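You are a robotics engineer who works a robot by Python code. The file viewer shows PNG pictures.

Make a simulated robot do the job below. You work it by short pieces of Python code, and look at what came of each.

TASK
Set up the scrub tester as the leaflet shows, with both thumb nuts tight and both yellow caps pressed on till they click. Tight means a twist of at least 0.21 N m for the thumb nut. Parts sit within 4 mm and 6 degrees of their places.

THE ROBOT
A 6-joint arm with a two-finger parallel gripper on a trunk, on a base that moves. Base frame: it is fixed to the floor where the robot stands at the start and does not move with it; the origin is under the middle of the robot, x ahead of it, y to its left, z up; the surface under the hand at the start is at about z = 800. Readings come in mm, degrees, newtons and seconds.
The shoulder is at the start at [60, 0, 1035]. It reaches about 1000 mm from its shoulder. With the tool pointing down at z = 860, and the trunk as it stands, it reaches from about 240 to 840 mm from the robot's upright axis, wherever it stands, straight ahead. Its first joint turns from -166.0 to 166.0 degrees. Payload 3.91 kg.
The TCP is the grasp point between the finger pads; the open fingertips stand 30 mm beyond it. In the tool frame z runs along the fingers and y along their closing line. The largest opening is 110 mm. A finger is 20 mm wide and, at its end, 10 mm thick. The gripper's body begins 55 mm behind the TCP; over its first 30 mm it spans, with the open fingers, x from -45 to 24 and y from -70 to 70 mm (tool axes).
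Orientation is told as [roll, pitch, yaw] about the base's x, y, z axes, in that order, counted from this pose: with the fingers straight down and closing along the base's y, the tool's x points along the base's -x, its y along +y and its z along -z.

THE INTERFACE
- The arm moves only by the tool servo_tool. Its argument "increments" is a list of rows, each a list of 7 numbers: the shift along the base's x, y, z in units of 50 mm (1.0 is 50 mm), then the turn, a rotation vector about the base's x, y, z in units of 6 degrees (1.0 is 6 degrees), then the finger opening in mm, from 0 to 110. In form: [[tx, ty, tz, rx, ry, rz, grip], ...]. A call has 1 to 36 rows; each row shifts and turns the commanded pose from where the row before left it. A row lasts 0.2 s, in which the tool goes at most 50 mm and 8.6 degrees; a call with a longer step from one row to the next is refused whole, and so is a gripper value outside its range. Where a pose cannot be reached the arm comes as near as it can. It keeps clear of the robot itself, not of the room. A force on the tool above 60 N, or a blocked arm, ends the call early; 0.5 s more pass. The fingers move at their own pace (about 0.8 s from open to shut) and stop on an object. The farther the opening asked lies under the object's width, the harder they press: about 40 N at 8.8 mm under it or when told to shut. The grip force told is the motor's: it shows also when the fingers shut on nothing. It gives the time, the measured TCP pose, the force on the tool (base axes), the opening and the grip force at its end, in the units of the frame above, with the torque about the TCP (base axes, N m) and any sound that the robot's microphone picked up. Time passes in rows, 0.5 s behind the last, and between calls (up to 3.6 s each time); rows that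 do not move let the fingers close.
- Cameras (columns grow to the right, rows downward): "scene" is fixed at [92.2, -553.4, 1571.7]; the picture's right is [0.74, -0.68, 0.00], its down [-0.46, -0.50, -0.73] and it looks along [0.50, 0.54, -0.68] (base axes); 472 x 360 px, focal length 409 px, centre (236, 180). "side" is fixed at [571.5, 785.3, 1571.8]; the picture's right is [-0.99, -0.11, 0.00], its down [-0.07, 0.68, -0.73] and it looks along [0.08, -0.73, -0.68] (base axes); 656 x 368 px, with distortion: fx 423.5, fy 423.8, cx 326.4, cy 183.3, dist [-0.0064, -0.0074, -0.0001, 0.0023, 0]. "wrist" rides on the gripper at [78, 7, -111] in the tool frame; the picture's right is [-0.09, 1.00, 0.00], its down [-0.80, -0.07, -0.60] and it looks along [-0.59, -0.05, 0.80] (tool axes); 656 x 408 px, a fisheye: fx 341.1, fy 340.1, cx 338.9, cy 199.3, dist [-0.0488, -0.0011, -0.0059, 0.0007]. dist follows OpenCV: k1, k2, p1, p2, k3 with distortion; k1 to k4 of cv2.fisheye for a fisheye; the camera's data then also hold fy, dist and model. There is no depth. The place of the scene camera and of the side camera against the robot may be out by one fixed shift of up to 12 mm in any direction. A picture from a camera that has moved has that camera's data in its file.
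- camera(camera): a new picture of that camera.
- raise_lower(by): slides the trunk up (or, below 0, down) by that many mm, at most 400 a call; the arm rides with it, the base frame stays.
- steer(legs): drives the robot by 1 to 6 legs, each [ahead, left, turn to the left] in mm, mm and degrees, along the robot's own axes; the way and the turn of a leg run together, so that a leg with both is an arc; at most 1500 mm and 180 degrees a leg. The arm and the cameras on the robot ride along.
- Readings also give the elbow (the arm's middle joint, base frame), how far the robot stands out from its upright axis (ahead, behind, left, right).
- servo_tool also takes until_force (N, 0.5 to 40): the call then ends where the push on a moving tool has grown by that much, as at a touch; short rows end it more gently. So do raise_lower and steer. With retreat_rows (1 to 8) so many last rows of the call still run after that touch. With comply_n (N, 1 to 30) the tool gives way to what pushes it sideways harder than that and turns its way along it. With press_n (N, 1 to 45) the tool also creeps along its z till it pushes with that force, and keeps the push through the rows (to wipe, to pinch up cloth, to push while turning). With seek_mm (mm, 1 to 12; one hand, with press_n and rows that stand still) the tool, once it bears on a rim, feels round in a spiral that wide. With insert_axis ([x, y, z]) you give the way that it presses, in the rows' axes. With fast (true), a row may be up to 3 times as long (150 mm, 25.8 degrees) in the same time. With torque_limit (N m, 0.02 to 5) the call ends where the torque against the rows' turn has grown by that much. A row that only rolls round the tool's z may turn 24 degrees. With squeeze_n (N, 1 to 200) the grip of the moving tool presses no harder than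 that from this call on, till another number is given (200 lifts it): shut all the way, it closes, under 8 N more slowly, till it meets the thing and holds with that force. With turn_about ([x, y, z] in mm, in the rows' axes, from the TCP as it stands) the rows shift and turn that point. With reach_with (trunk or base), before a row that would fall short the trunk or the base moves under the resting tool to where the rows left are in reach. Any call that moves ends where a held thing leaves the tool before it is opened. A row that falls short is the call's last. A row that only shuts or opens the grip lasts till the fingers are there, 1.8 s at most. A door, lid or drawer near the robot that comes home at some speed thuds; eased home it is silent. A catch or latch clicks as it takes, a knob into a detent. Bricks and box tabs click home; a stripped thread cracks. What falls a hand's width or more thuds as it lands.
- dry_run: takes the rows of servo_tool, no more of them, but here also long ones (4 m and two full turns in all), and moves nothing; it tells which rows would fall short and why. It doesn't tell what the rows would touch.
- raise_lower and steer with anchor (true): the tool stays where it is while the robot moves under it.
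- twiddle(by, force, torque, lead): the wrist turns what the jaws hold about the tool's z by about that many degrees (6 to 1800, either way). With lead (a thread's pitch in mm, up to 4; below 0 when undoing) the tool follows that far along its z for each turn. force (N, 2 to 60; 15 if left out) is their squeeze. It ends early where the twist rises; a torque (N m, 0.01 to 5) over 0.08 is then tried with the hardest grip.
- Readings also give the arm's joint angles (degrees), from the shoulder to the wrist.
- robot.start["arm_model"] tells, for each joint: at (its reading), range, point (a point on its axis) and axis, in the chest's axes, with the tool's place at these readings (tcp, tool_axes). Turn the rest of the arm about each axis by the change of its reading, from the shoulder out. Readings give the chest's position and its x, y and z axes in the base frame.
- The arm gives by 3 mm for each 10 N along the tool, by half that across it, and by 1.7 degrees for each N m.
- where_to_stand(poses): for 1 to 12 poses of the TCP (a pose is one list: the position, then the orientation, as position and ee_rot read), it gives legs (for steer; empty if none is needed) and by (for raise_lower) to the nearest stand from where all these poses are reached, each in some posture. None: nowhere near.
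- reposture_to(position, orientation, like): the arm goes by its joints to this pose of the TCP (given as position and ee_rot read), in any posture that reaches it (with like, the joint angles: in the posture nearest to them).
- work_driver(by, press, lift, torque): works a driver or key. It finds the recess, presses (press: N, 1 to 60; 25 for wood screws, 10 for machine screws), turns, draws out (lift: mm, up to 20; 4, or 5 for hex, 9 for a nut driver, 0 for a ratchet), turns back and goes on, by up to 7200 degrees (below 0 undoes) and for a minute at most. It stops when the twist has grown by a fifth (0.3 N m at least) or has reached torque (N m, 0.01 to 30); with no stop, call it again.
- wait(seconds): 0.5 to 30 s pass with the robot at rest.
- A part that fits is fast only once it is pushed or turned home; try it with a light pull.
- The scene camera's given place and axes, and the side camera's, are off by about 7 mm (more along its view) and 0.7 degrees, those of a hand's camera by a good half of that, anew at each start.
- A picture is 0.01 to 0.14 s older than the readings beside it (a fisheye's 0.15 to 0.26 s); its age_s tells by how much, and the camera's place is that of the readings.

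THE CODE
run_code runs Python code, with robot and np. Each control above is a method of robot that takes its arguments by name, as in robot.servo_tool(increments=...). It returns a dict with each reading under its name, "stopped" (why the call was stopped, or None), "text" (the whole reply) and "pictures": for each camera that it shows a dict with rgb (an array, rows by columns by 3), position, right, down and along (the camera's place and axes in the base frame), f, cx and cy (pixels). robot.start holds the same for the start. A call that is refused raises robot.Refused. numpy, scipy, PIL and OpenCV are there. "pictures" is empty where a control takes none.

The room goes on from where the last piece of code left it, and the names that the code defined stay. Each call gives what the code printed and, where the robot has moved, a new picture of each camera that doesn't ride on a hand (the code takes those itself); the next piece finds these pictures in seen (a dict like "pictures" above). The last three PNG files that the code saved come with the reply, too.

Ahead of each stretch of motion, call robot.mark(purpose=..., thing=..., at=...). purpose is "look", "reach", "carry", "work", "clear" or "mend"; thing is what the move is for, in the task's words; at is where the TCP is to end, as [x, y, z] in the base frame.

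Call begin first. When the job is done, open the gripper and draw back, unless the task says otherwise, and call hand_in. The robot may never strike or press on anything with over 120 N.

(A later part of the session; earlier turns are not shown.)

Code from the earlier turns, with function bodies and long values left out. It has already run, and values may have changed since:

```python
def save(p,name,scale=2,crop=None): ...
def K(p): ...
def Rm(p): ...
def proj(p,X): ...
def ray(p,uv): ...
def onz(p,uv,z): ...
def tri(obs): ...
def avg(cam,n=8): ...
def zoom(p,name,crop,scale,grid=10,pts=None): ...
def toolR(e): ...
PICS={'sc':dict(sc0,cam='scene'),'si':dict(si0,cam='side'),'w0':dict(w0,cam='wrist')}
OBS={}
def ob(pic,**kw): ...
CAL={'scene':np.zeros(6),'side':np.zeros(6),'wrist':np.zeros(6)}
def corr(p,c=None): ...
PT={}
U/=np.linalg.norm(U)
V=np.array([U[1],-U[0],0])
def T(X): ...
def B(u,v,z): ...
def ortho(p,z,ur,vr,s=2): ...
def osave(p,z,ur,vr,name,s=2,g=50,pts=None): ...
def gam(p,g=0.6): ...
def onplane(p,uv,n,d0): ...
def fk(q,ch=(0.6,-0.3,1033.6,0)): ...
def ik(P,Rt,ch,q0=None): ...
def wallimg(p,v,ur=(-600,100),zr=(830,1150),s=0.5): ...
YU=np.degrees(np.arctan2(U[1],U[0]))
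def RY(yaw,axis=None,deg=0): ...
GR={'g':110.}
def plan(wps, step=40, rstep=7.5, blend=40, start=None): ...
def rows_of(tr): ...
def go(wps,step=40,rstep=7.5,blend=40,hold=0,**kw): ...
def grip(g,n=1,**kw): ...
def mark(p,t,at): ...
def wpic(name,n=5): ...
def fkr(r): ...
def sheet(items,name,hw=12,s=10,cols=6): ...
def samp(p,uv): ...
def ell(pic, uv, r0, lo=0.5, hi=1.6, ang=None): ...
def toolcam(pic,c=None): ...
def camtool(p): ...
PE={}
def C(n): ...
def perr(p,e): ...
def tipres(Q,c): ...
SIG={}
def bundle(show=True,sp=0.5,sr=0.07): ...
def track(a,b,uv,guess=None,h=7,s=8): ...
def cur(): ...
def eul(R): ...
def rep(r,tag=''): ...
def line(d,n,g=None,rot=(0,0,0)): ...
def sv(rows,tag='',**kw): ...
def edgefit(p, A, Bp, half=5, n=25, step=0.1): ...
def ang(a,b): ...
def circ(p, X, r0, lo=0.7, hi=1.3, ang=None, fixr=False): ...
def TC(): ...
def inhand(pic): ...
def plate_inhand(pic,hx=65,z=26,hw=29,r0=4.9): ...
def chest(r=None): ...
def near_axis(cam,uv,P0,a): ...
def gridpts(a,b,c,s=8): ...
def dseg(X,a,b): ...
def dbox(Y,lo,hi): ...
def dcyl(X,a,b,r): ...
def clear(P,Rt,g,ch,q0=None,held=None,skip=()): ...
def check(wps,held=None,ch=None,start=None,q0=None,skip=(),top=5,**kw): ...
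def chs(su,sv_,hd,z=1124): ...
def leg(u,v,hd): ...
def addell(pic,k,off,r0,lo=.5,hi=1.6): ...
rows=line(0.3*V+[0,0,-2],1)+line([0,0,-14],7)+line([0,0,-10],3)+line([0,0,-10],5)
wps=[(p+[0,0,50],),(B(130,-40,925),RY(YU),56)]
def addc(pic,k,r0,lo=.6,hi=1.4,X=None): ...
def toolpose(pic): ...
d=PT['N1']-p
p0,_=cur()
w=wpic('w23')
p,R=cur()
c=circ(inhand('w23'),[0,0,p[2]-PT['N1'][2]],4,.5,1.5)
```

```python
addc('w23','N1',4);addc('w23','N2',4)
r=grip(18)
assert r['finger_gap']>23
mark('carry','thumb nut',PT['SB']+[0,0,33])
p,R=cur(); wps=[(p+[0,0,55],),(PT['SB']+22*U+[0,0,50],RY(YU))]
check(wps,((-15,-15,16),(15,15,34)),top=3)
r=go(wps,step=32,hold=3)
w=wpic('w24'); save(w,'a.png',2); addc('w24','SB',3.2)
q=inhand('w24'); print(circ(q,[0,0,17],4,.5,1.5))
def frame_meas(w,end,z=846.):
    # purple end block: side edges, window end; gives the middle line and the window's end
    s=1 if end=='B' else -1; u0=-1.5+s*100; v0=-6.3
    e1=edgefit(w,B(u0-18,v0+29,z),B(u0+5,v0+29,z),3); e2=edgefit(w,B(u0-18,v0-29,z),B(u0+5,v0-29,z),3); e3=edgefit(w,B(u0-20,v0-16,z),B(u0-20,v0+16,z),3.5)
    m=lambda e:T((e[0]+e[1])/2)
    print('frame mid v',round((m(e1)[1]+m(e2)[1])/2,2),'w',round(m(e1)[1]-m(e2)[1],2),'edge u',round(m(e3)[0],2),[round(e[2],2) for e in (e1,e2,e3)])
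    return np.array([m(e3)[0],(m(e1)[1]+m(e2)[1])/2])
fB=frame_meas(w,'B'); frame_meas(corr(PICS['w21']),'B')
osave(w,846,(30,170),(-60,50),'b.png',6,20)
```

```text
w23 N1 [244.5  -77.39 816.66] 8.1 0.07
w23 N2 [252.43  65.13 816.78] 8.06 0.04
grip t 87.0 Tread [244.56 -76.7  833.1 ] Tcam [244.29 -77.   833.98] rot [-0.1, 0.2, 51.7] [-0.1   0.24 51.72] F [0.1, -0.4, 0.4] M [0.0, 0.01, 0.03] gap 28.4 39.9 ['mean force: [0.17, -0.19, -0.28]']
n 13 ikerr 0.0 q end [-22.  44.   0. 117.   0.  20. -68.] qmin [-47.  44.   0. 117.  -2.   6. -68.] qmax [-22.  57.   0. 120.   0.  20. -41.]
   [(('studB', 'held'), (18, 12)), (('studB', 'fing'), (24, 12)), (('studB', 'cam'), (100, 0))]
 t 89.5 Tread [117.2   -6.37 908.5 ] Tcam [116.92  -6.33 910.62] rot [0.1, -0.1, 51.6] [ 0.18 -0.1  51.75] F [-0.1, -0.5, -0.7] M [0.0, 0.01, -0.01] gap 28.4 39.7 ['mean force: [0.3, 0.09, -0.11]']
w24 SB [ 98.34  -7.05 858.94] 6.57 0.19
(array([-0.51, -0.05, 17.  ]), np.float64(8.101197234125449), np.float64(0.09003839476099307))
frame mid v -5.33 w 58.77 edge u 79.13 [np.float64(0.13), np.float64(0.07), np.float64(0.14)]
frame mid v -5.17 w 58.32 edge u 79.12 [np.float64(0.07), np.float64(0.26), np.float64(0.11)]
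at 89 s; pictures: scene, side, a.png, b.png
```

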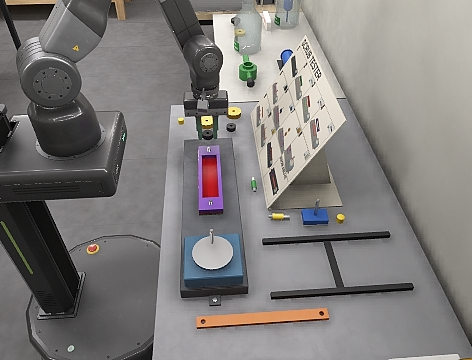

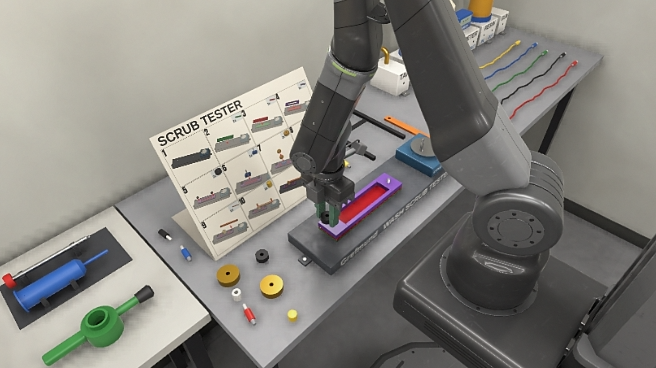

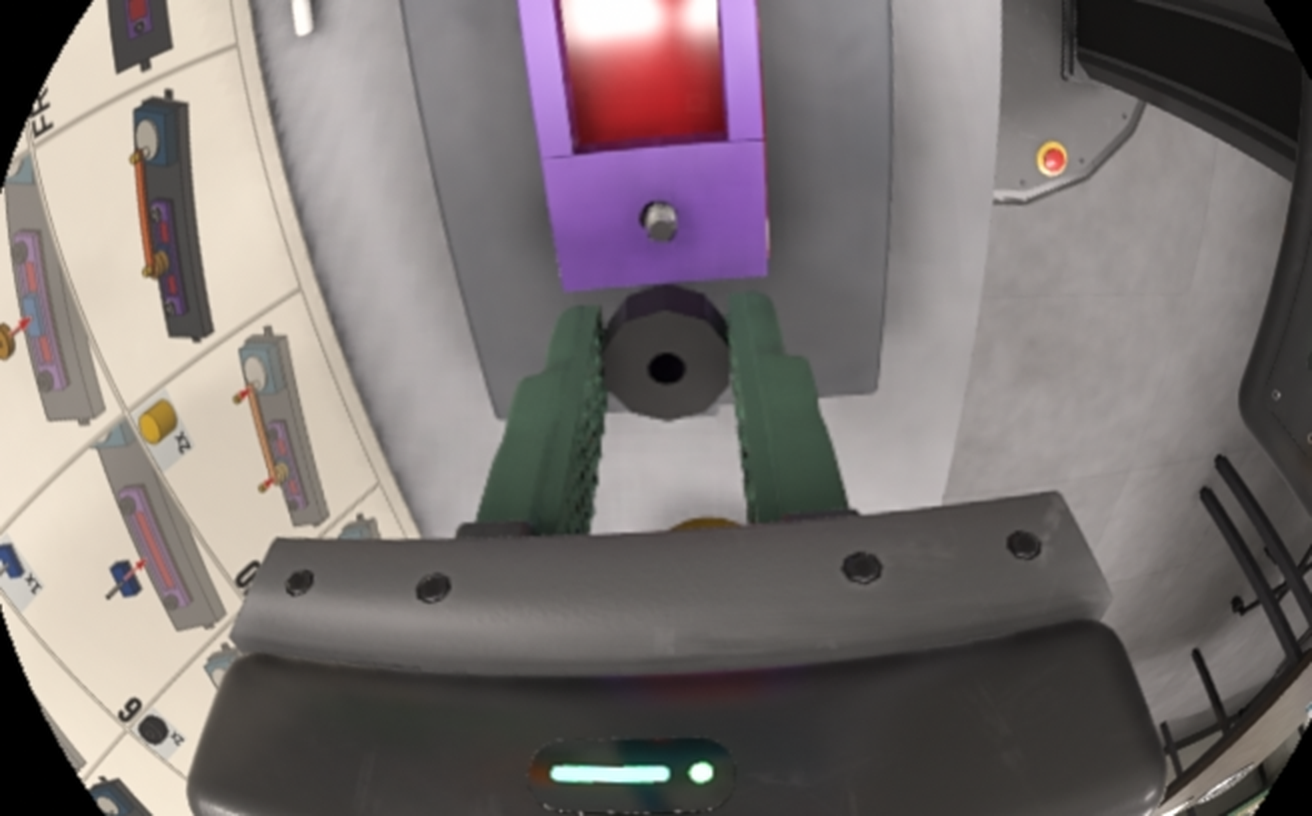

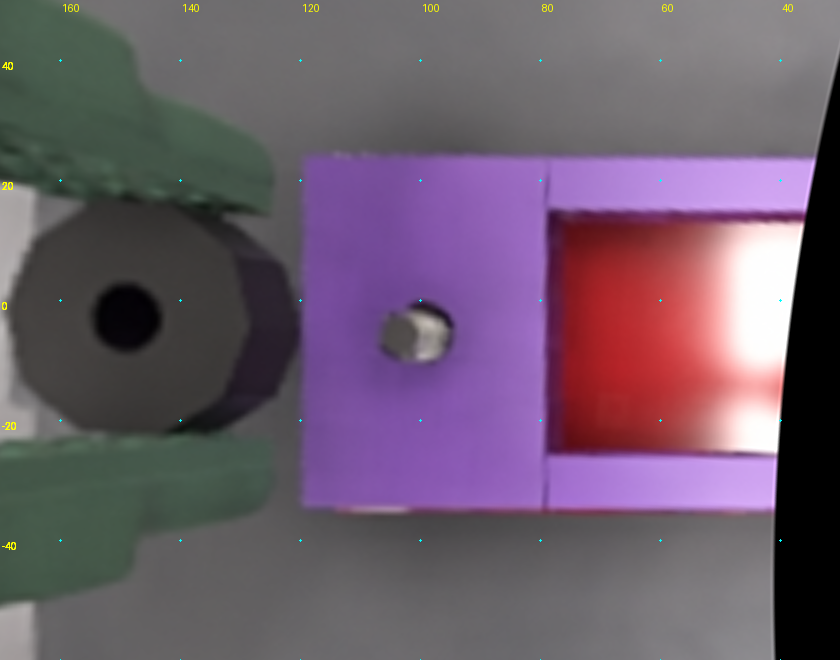

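```python
nut=np.array([-.5,-.05,33]); Rt=RY(YU)
tg=B(98.4,-6.65,862)-Rt@nut
r=go([(tg+[0,0,4],Rt),(tg,)],step=12,hold=3)
w=wpic('w25'); f=frame_meas(w,'B'); p,R=cur(); print('stud',f+[19.3,-1.3],'nut',T(p+R@nut)); save(w,'a.png',2)
```

```text
t 90.9 Tread [100.28  -5.98 892.8 ] Tcam [ 99.26  -4.89 893.96] rot [-0.3, -0.1, 51.7] [-0.3  -0.02 51.71] F [0.4, -0.6, -0.1] M [0.02, 0.0, -0.01] gap 28.4 39.7 ['mean force: [-0.04, -0.18, -0.29]']
frame mid v -5.32 w 58.82 edge u 79.5 [np.float64(0.12), np.float64(0.11), np.float64(0.16)]
stud [98.8  -6.62] nut [ 99.77  -4.67 860.96]
at 91 s; pictures: scene, side, a.png
```

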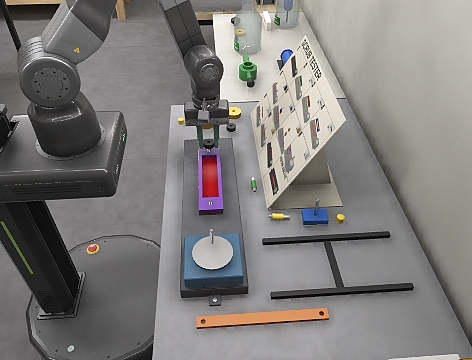

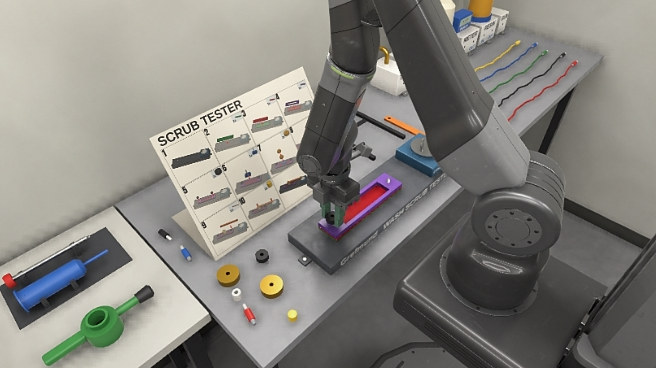

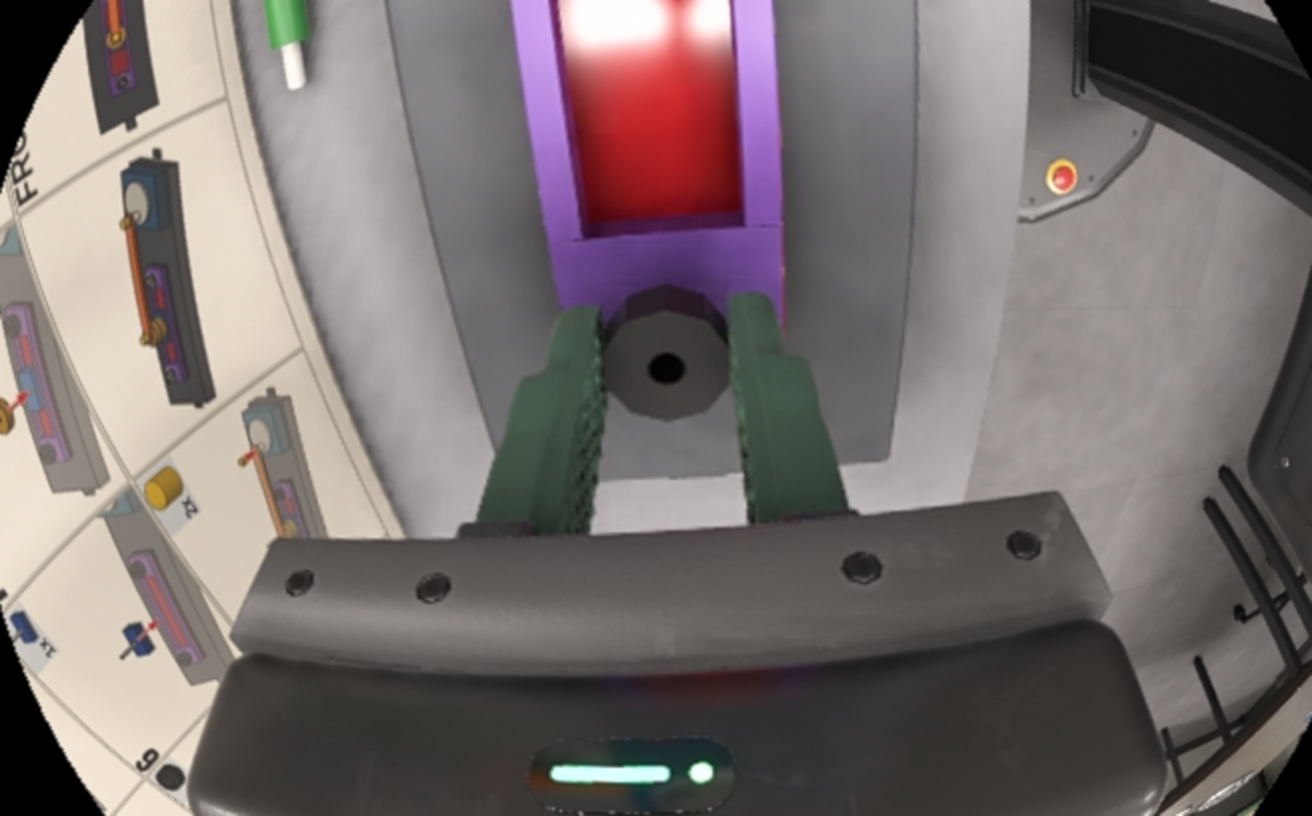

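```python
r=sv(line(-1.0*U-1.9*V,1,rot=(.2,0,0))+line([0,0,0],2))
w=wpic('w26'); f=frame_meas(w,'B'); p,R=cur(); e=f+[19.3,-1.3]-T(p+R@nut)[:2]; print('err',e)
if np.linalg.norm(e)<1.2:
    r=sv(line(.7*(e[0]*U+e[1]*V)+[0,0,-.5],1)+line([0,0,-12],12),until_force=5)
    r=rep(robot.wait(seconds=0.5))
    w=wpic('w26'); f=frame_meas(w,'B'); p,R=cur(); e=f+[19.3,-1.3]-T(p+R@nut)[:2]; print('err',e)
    print(circ(inhand('w26'),[0,0,17],4,.5,1.5))
save(w,'a.png',2)
PICS['si7']=dict(avg('side'),cam='side'); zoom(gam(C('si7')),'c.png',(305,190,365,250),14,0,[PT['SB']])
```

```text
t 91.7 Tread [ 98.07  -7.8  893.3 ] Tcam [ 98.96  -7.21 893.91] rot [-0.3, -0.1, 51.7] [-0.29 -0.13 51.65] F [0.6, -0.2, 0.0] M [0.01, 0.01, -0.02] gap 28.4 39.8 ['mean force: [0.3, 0.09, 0.14]']
frame mid v -5.41 w 59.6 edge u 79.95 [np.float64(0.15), np.float64(0.1), np.float64(0.16)]
err [-0.28  0.29]
 t 93.4 Tread [ 97.21  -6.47 886.9 ] Tcam [ 97.62  -6.85 889.45] rot [-0.5, -0.1, 51.7] [-0.41  0.01 51.62] F [3.0, -3.2, -1.8] M [-0.05, 0.02, -0.02] gap 28.4 40.1 ["stopped in row 6: the force on the tool changed by as much as was asked; the commanded pose now lies on the row's line, as far along as the tool got"]
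 t 94.0 Tread [ 97.21  -6.47 886.9 ] Tcam [ 97.62  -6.85 889.45] rot [-0.5, -0.1, 51.7] [-0.41  0.01 51.62] F [1.3, -3.9, -1.2] M [-0.05, 0.03, -0.02] gap 28.4 40.0 ['mean force: [2.14, -2.63, -1.39]']
frame mid v -5.43 w 58.88 edge u 79.11 [np.float64(0.17), np.float64(0.28), np.float64(0.17)]
err [ 0.3  -0.16]
(array([-0.26, -0.05, 17.  ]), np.float64(8.193084077396488), np.float64(0.057938568927982104))
at 94 s; pictures: scene, side, a.png, c.png
```

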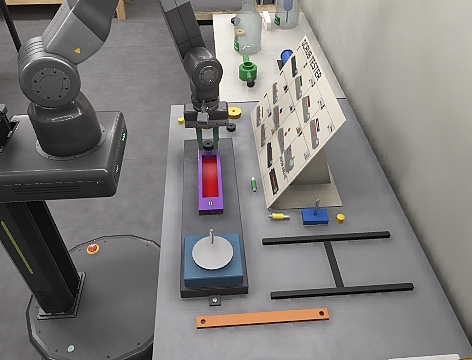

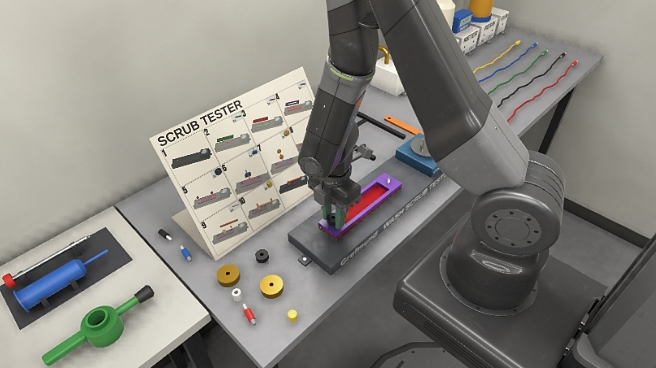

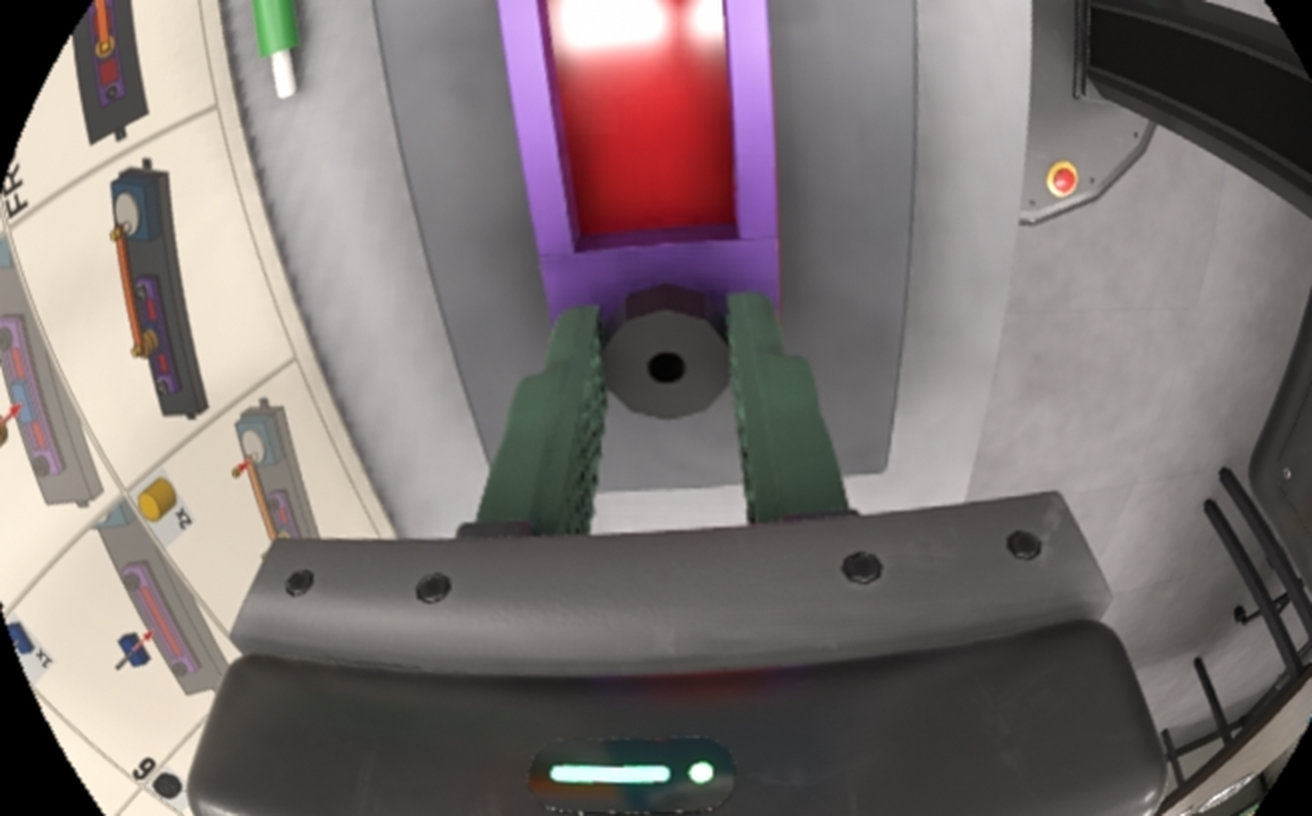

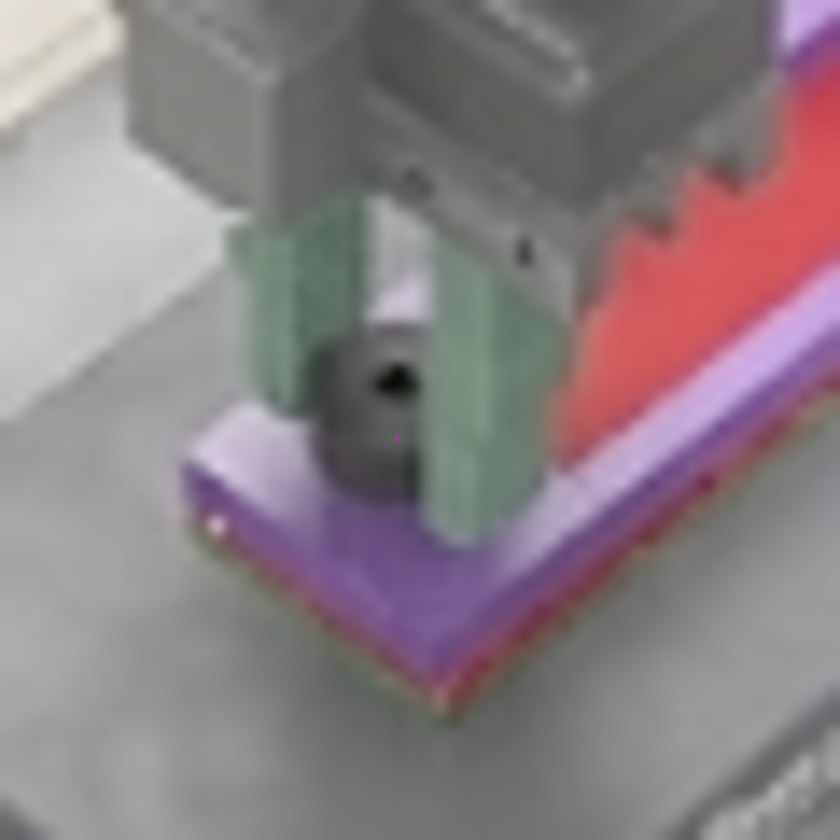

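```python
mark('work','thumb nut',PT['SB']+[0,0,20])
r=sv(line(0.5*V,1)+line([0,0,0],6,rot=(0,0,-120))+line([0,0,0],2),press_n=4,torque_limit=0.2)
print(r['joint angles'])
w=wpic('w27'); print(circ(inhand('w27'),[0,0,17],4,.5,1.5)); save(w,'a.png',2)
```

```text
t 96.0 Tread [ 99.01  -7.9  887.5 ] Tcam [ 98.59  -8.05 889.1 ] rot [-0.3, -0.3, -68.8] [ -0.38  -0.19 -68.87] F [1.1, 2.1, 1.6] M [0.02, 0.01, 0.03] gap 28.3 40.0 ['mean force: [2.67, 1.18, 4.32]']
[-18.9, 46.7, 0.0, 117.5, -1.1, 15.8, 50.3]
(array([-0.26, -0.07, 17.  ]), np.float64(8.185995577103148), np.float64(0.057923328707285116))
at 96 s; pictures: scene, side, a.png
```

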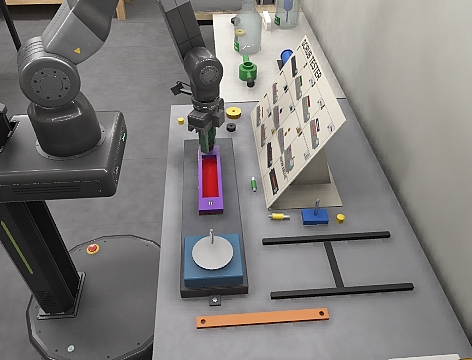

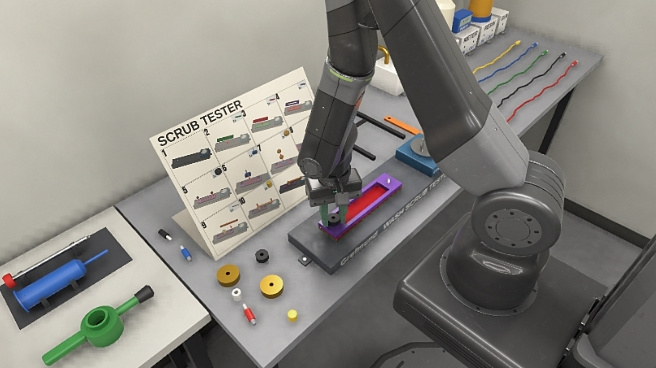

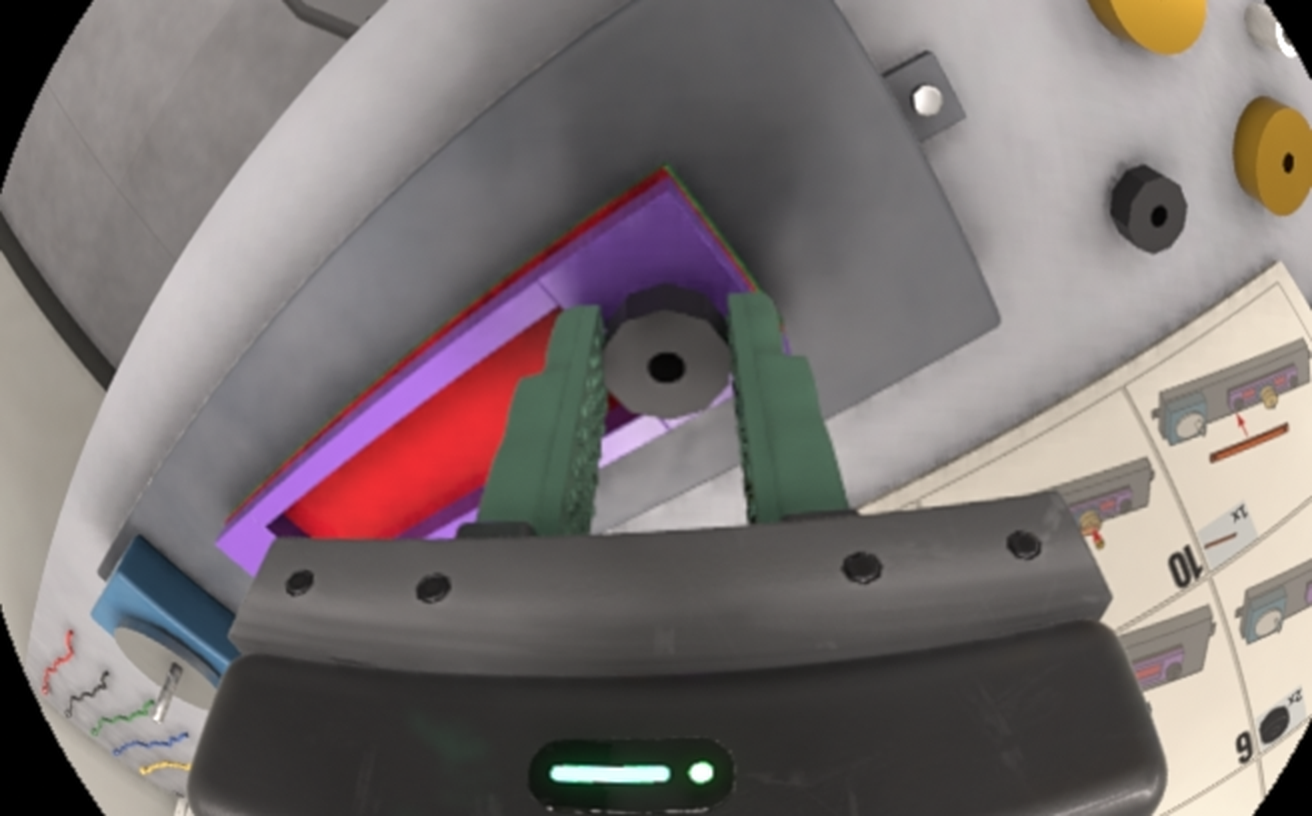

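```python
r=rep(robot.twiddle(by=720,force=15,torque=0.3,lead=1.25)); print(r['joint angles']); GR['g']=r['finger_gap']
r=rep(robot.wait(seconds=0.5))
w=wpic('w28'); print(circ(inhand('w28'),[0,0,17],4,.4,1.7)); save(w,'a.png',2)
PICS['si7']=dict(avg('side'),cam='side'); zoom(gam(C('si7')),'c.png',(305,190,365,250),14,0,[PT['SB']])
```

```text
t 131.9 Tread [ 98.05  -5.74 885.4 ] Tcam [ 99.41  -5.67 886.7 ] rot [-0.2, 0.0, -69.1] [ -0.25  -0.05 -69.07] F [-0.1, -0.7, -0.8] M [0.0, -0.03, -0.02] gap 45.3 0.1 ['mean force: [0.21, 0.15, -0.63]', 'fingers rolled: 720.0', 'strokes: 6']
[-18.8, 47.3, 0.0, 117.1, -0.5, 15.7, 50.0]
 t 132.4 Tread [ 98.13  -5.8  885.3 ] Tcam [ 99.5   -5.71 886.6 ] rot [-0.2, 0.0, -69.1] [ -0.26  -0.05 -69.04] F [-0.3, -0.1, -0.4] M [0.02, -0.01, 0.01] gap 45.3 0.0 ['mean force: [0.9, 0.04, 0.2]']
(array([-0.1 , -0.39, 17.  ]), np.float64(8.204864483218659), np.float64(0.05770119825842812))
at 132 s; pictures: scene, side, a.png, c.png
```

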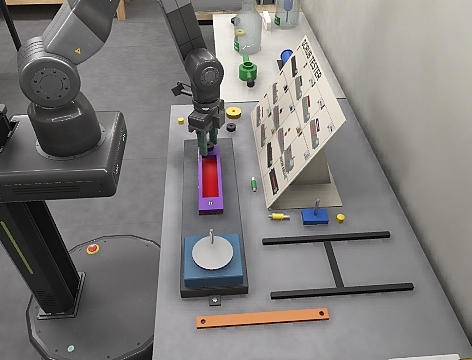

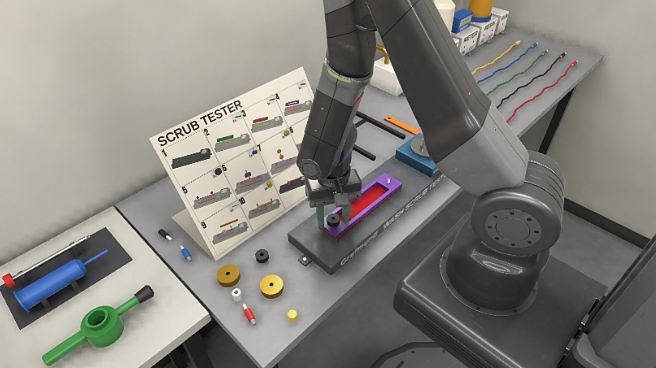

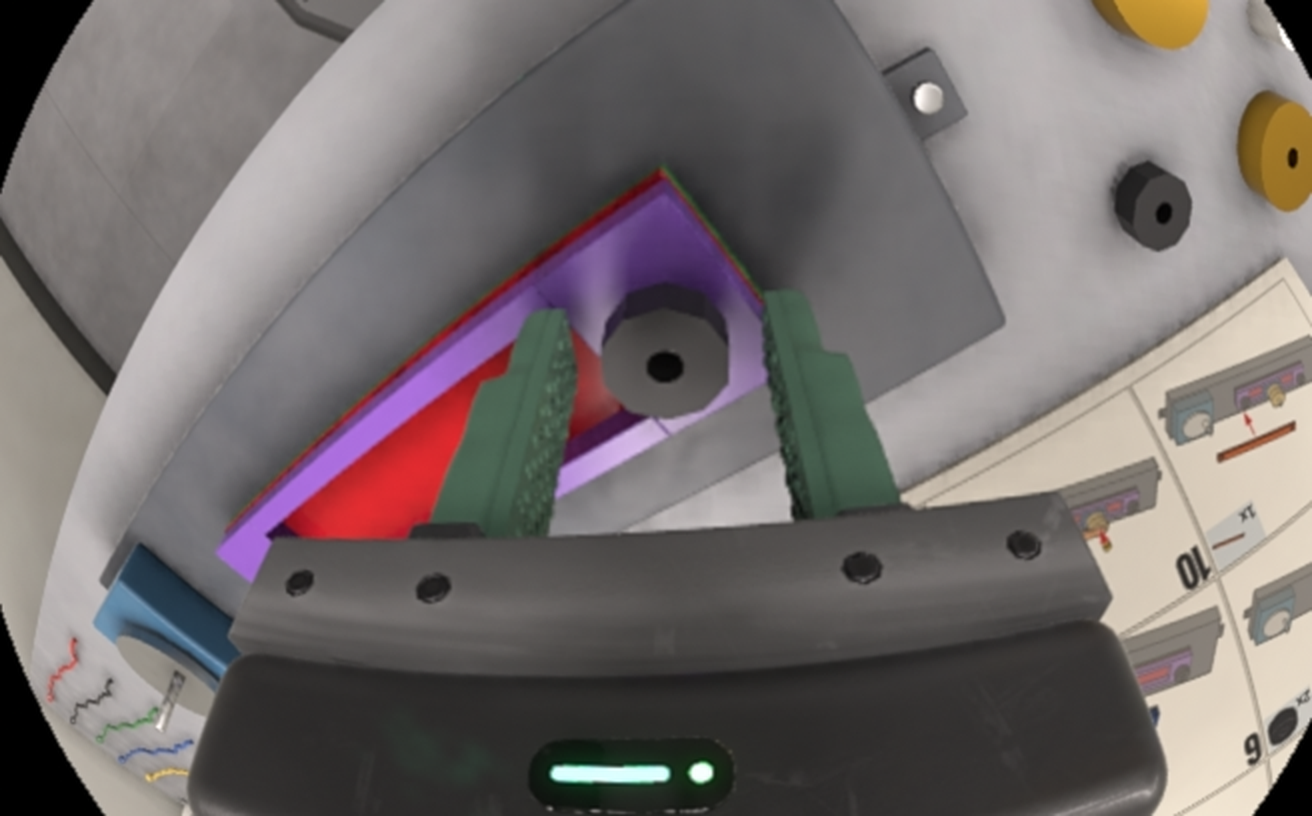

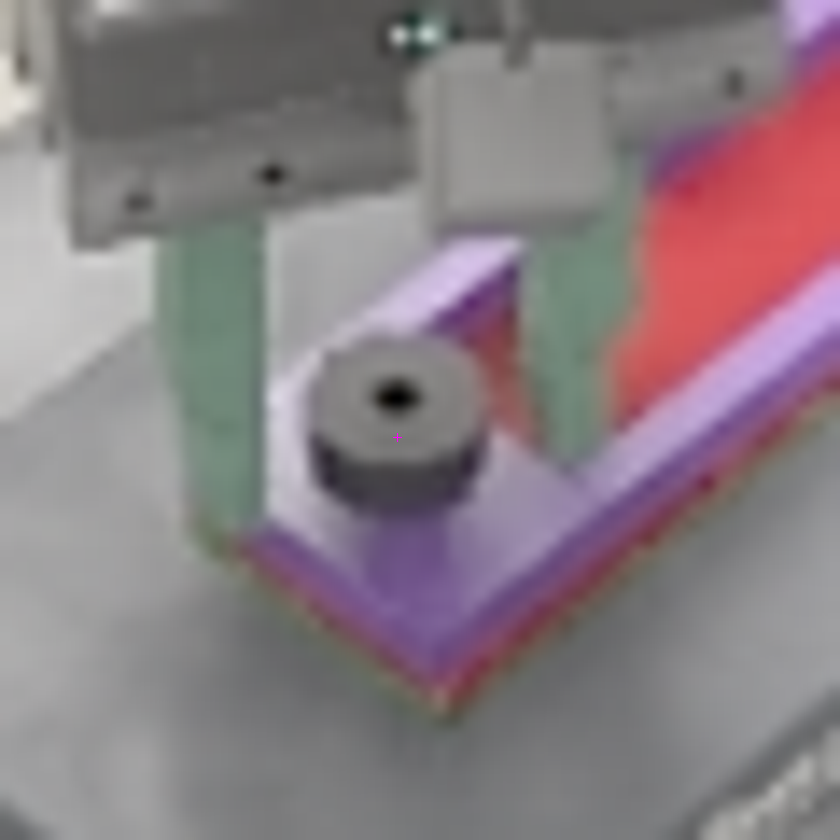

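```python
for k,r0 in (('N2',4),('W2',4.3)): addc('w28',k,r0,.5,1.6)
r=rep(robot.twiddle(by=1800,force=15,torque=0.3,lead=1.25)); print(r['joint angles']); GR['g']=r['finger_gap']
w=wpic('w29'); print(circ(inhand('w29'),[0,0,17],4,.4,1.7)); save(w,'a.png',2)
PICS['si7']=dict(avg('side'),cam='side'); zoom(gam(C('si7')),'c.png',(305,190,365,250),14,0,[PT['SB']])
```

```text
w28 N2 [253.29  67.02 816.78] 7.99 0.04
w28 W2 [335.87  80.58 814.87] 8.57 0.07
 t 174.5 Tread [ 97.72  -5.99 884.2 ] Tcam [ 99.28  -7.65 886.31] rot [-0.6, -0.2, -78.0] [ -0.64  -0.24 -78.06] F [-0.3, 0.2, 0.4] M [0.01, 0.01, -0.01] gap 45.2 0.0 ['mean force: [0.34, 0.82, -0.86]', 'fingers rolled: 604.0', 'strokes: 7', 'stopped: the twist at the wrist rose to the torque asked for']
[-19.0, 47.4, 0.0, 117.4, -2.0, 15.6, 60.5]
(array([ 2.05,  0.74, 17.  ]), np.float64(8.04895191515751), np.float64(0.06583383890161842))
at 174 s; pictures: scene, side, a.png, c.png
```

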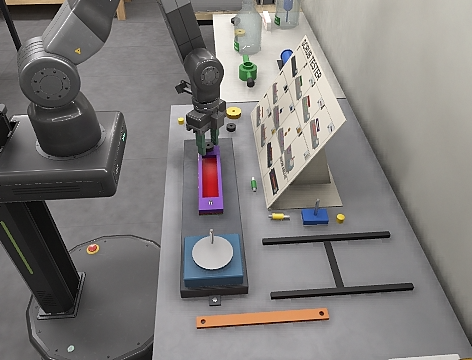

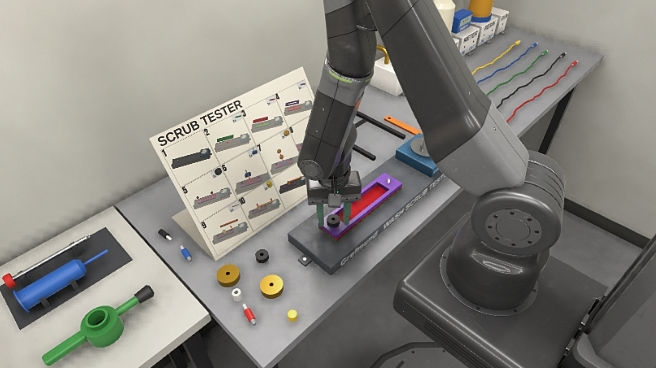

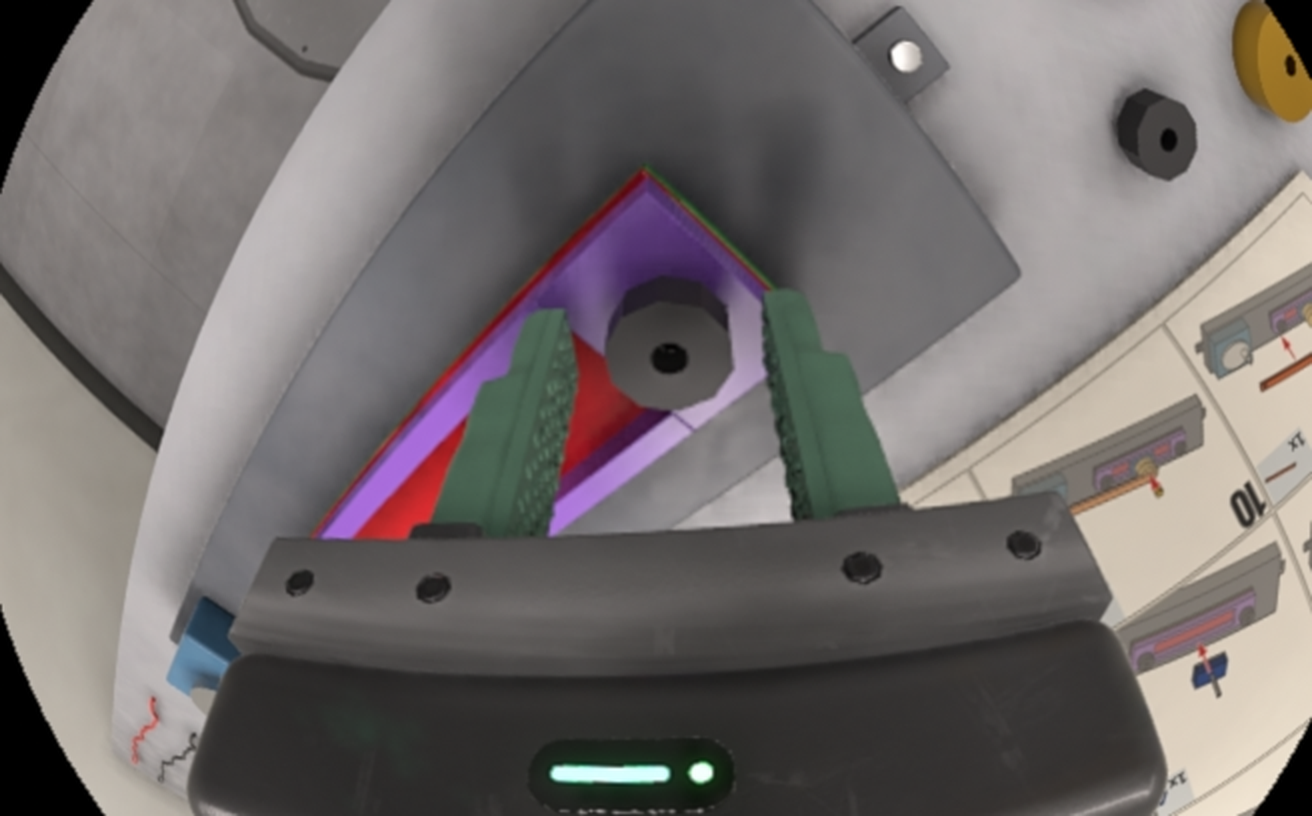

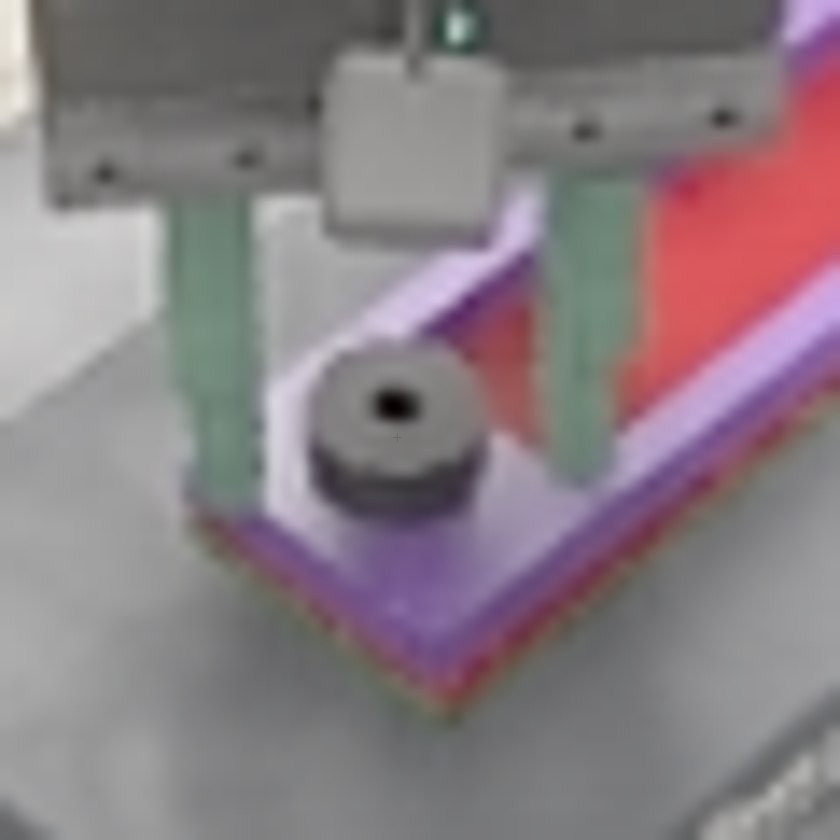

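```python
r=rep(robot.wait(seconds=0.5)); w=wpic('w29')
addc('w29','N2',4,.5,1.6); addc('w29','W2',4.3,.5,1.6)
# foot screw as a fixed landmark
for pic,uv,r0 in [('w22',(192,70),8),('w23',(168.5,86.5),9),('w28',(463.5,48.5),7.3),('w29',(452.5,27.5),7.8),('w27',(463,49.5),7.3)]: OBS[(pic,'scr')]=ell(pic,uv,r0,.75,1.25)[0]
addc('w27','N2',4,.5,1.6); addc('w27','W2',4.3,.5,1.6); SIG['scr']=1
del OBS[('w24','SB')]
bundle(['SB','N2','W2','scr'],sp=.8,sr=.15); print(TC()['position'])
for pic in ('w21','w28','w29'):
  w=C(pic)
  for z in (846,849):
    es=[edgefit(w,B(30,-34.3,z),B(70,-34.3,z),2),edgefit(w,B(35,-25.3,z),B(65,-25.3,z),2.5),edgefit(w,B(45,14.7,z),B(60,14.7,z),3),edgefit(w,B(45,23.7,z),B(65,23.7,z),3.5)]
    print(pic,z,[(round(T((e[0]+e[1])/2)[1],2),round(e[2],2)) for e in es])
w=C('w29')
for z in (864,866,868): c=circ(w,B(98,-6.3,z),4,.5,1.5); print(z,T(c[0]),c[1])
osave(gam(w,.7),849,(20,150),(-60,50),'a.png',8,10,[T(PT['SB'])[:2]])
PICS['sc5']=dict(avg('scene'),cam='scene'); zoom(gam(C('sc5')),'b.png',(185,125,235,175),16,0,[PT['SB']])
```

```text
t 175.0 Tread [ 97.86  -5.97 884.2 ] Tcam [ 99.44  -7.61 886.21] rot [-0.6, -0.2, -78.0] [ -0.64  -0.24 -78.05] F [-0.1, 0.6, -0.1] M [0.01, -0.01, 0.0] gap 45.2 0.1 ['mean force: [-0.35, -0.3, 0.16]']
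w29 N2 [253.25  65.12 816.78] 8.14 0.04
w29 W2 [335.52  78.72 814.87] 8.67 0.1
w27 N2 [251.    65.87 816.78] 8.0 0.04
w27 W2 [332.96  80.04 814.87] 8.57 0.09
N2 [252.64  66.3  816.28] sc:[ 0.1 -0. ] si:[ 0.1 -0.2] w0:[-0.6  0.2] w9:[ 0.3 -0.1] w10:[0.1 0.2] w22:[0.1 0.1] w23:[-0. -0.] w27:[0.1 0.1] w28:[-0.1 -0.1] w29:[-0.1  0. ]
SB [ 98.18  -6.04 858.6 ] sc:[-0.   0.4] si:[0.  0.2] w0:[0.2 0.1] w1:[-0.1  0.1] w9:[0.1 0. ] w10:[0.3 0. ] w21:[-0.2 -0. ]
W2 [335.15  80.12 814.31] sc:[ 0.1 -0. ] si:[-0. -0.] w0:[ 0.1 -0.1] w10:[-0.  -0.1] w27:[ 0.  -0.2] w28:[0.  0.1] w29:[0.  0.1]
scr [190.46  -6.42 807.74] w22:[0.3 0.1] w23:[-0.2 -0.2] w27:[0.1 0.5] w28:[ 0.  -0.5] w29:[0. 0.]
{'scene': array([-3.05,  8.81, 13.29,  0.42, -0.28, -0.06]), 'side': array([-2.04, -0.5 ,  4.66, -0.14,  0.11, -0.22]), 'wrist': array([ 2.33, -4.78, -2.11, -0.4 , -0.12, -0.19])} 30.373466402037614
{'w21': array([ 0.11, -0.71,  0.35, -0.03, -0.02,  0.04]), 'w22': array([ 0.16,  1.05, -0.18,  0.07, -0.01,  0.09]), 'w23': array([ 0.03, -0.35,  0.22, -0.03, -0.01, -0.03]), 'w27': array([ 0.31,  0.48,  0.26,  0.04, -0.04,  0.15]), 'w28': array([-0.44,  0.05, -0.38,  0.02,  0.07, -0.05]), 'w29': array([ 0.07, -0.69,  0.04, -0.06, -0.02, -0.08])}
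[  82.87    9.67 -109.65]
w21 846 [(np.float64(-34.3), np.float64(0.29)), (np.float64(-25.47), np.float64(0.15)), (np.float64(15.57), np.float64(0.07)), (np.float64(24.41), np.float64(0.05))]
w21 849 [(np.float64(-34.52), np.float64(0.3)), (np.float64(-25.88), np.float64(0.15)), (np.float64(14.5), np.float64(0.08)), (np.float64(23.18), np.float64(0.07))]
w28 846 [(np.float64(-33.64), np.float64(0.05)), (np.float64(-24.61), np.float64(0.1)), (np.float64(16.26), np.float64(0.04)), (np.float64(25.11), np.float64(0.07))]
w28 849 [(np.float64(-34.44), np.float64(0.08)), (np.float64(-25.55), np.float64(0.05)), (np.float64(14.5), np.float64(0.06)), (np.float64(23.15), np.float64(0.05))]
w29 846 [(np.float64(-34.84), np.float64(0.58)), (np.float64(-27.05), np.float64(0.71)), (np.float64(15.57), np.float64(0.07)), (np.float64(24.51), np.float64(0.07))]
w29 849 [(np.float64(-34.97), np.float64(0.06)), (np.float64(-27.07), np.float64(0.54)), (np.float64(13.96), np.float64(0.08)), (np.float64(22.73), np.float64(0.06))]
864 [ 97.14  -5.42 864.  ] 8.43862470045276
866 [ 98.11  -6.32 866.  ] 8.306507640731976
868 [ 99.06  -7.21 868.  ] 8.177442891545823
at 175 s; pictures: scene, side, a.png, b.png
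```

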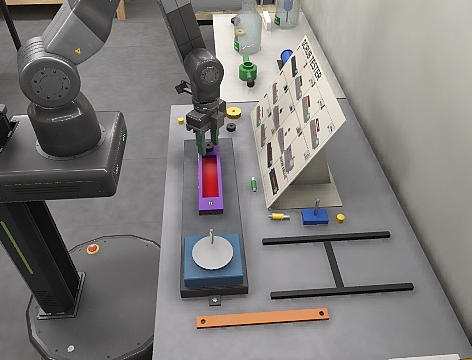

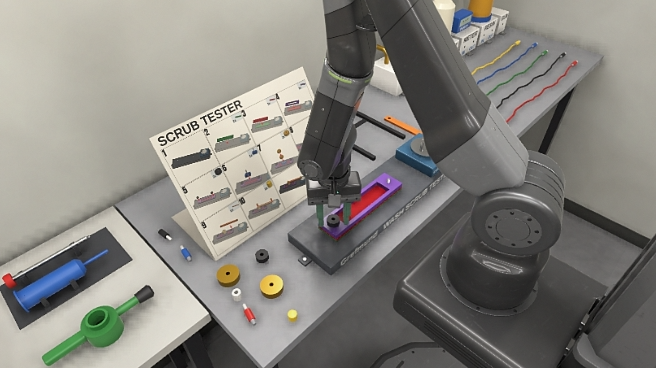

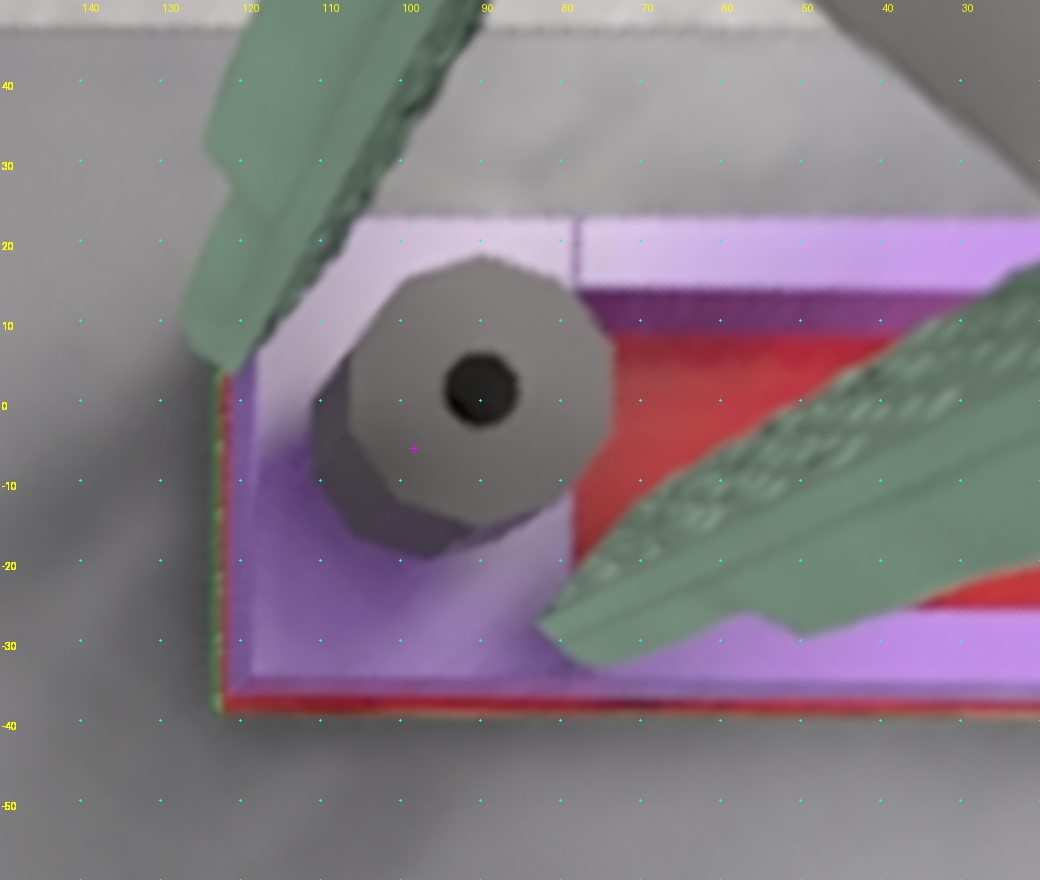

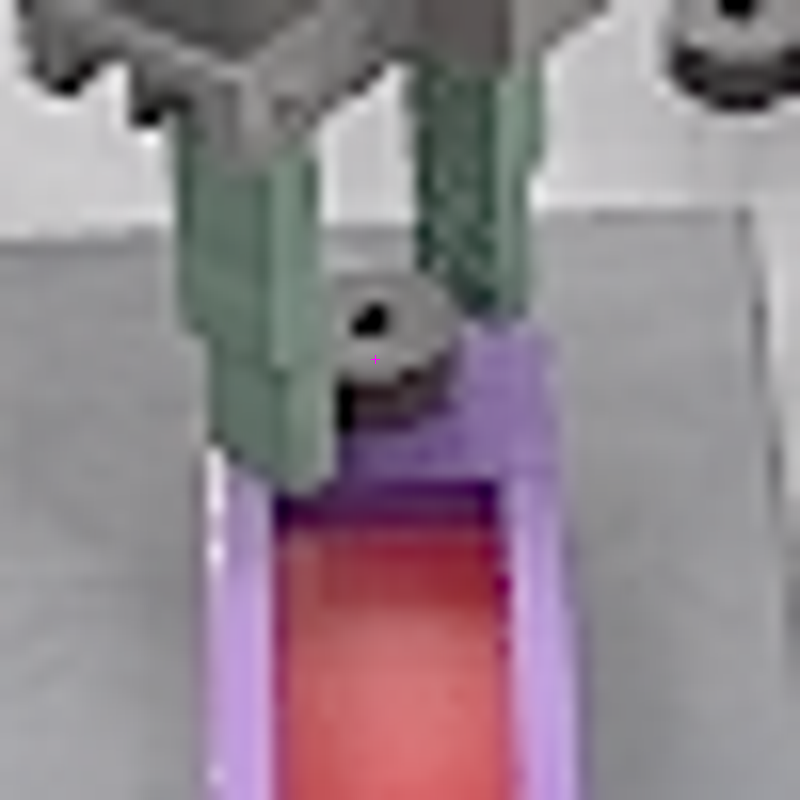

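```python
def flats(pic,X,z):
    w=C(pic); c=np.array([X[0],X[1],z]); away=np.degrees(np.arctan2(*(c-w['position'])[[1,0]])); th=np.radians(away+np.arange(-72,72,2)); rr=np.arange(12.5,16.5,.04); d=np.c_[np.cos(th),np.sin(th),0*th]
    a=samp(w,proj(w,(c+d[:,None]*rr[None,:,None]).reshape(-1,3)).reshape(len(th),len(rr),2)); r_=rr[np.linalg.norm(np.gradient(a,axis=1),axis=2).argmax(1)]
    co=np.linalg.lstsq(np.c_[th*0+1,np.cos(th),np.sin(th),np.cos(10*th),np.sin(10*th)],r_,rcond=None)[0]
    return np.degrees(np.arctan2(co[4],co[3]))/10%36,np.hypot(co[3],co[4])
print([flats(p_,PT['N2'],816.3) for p_ in ('w28','w29','w22','w23')],flats('w22',PT['N1'],816.3))
y2=np.mean([flats(p_,PT['N2'],816.3)[0] for p_ in ('w28','w29')]); y2=y2+36*np.round((35-y2)/36); print(y2)
mark('reach','thumb nut',PT['N2']+[0,0,17])
p,R=cur(); wps=[(p+[0,0,35],),(B(245,62,905),RY(y2),44),(PT['N2']*[1,1,0]+[0,0,858],)]
check(wps+[(PT['N2']*[1,1,0]+[0,0,833],)],top=5)
r=go(wps,rstep=8.3,hold=3)
w=wpic('w30'); c=circ(w,PT['N2'],4,.5,1.5); p,R=cur(); print(T(c[0]),c[1:]); save(w,'a.png',2)
```

```text
[(np.float64(5.548060867908365), np.float64(0.2831186919026314)), (np.float64(6.157156704113163), np.float64(0.2374985597992018)), (np.float64(5.280621890263418), np.float64(0.3137594543093128)), (np.float64(7.079809560998621), np.float64(0.23654495968963898))] (np.float64(12.21730333894629), np.float64(0.25622985054738223))
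41.85260878601076
n 40 ikerr 0.0 q end [-34.  59.   0.  96.   0.  25. -46.] qmin [-34.  41.   0.  96.  -2.  16. -47.] qmax [-19.  59.   0. 118.   0.  32.  61.]
   [(('studB', 'fing'), (-1, 0)), (('leaf', 'fing'), (31, 39)), (('leaf', 'body'), (45, 39)), (('studB', 'body'), (84, 0)), (('leaf', 'box'), (84, 39))]
 t 179.4 Tread [253.26  66.6  854.9 ] Tcam [252.26  66.03 854.48] rot [0.1, 0.0, 42.0] [ 0.23 -0.   42.07] F [0.1, 0.0, -0.5] M [-0.02, 0.0, -0.01] gap 45.2 0.1 ['mean force: [0.0, 0.3, -0.18]']
[252.2   65.02 816.28] (np.float64(8.162617494788748), np.float64(0.0820521759645092))
at 179 s; pictures: scene, side, a.png
```

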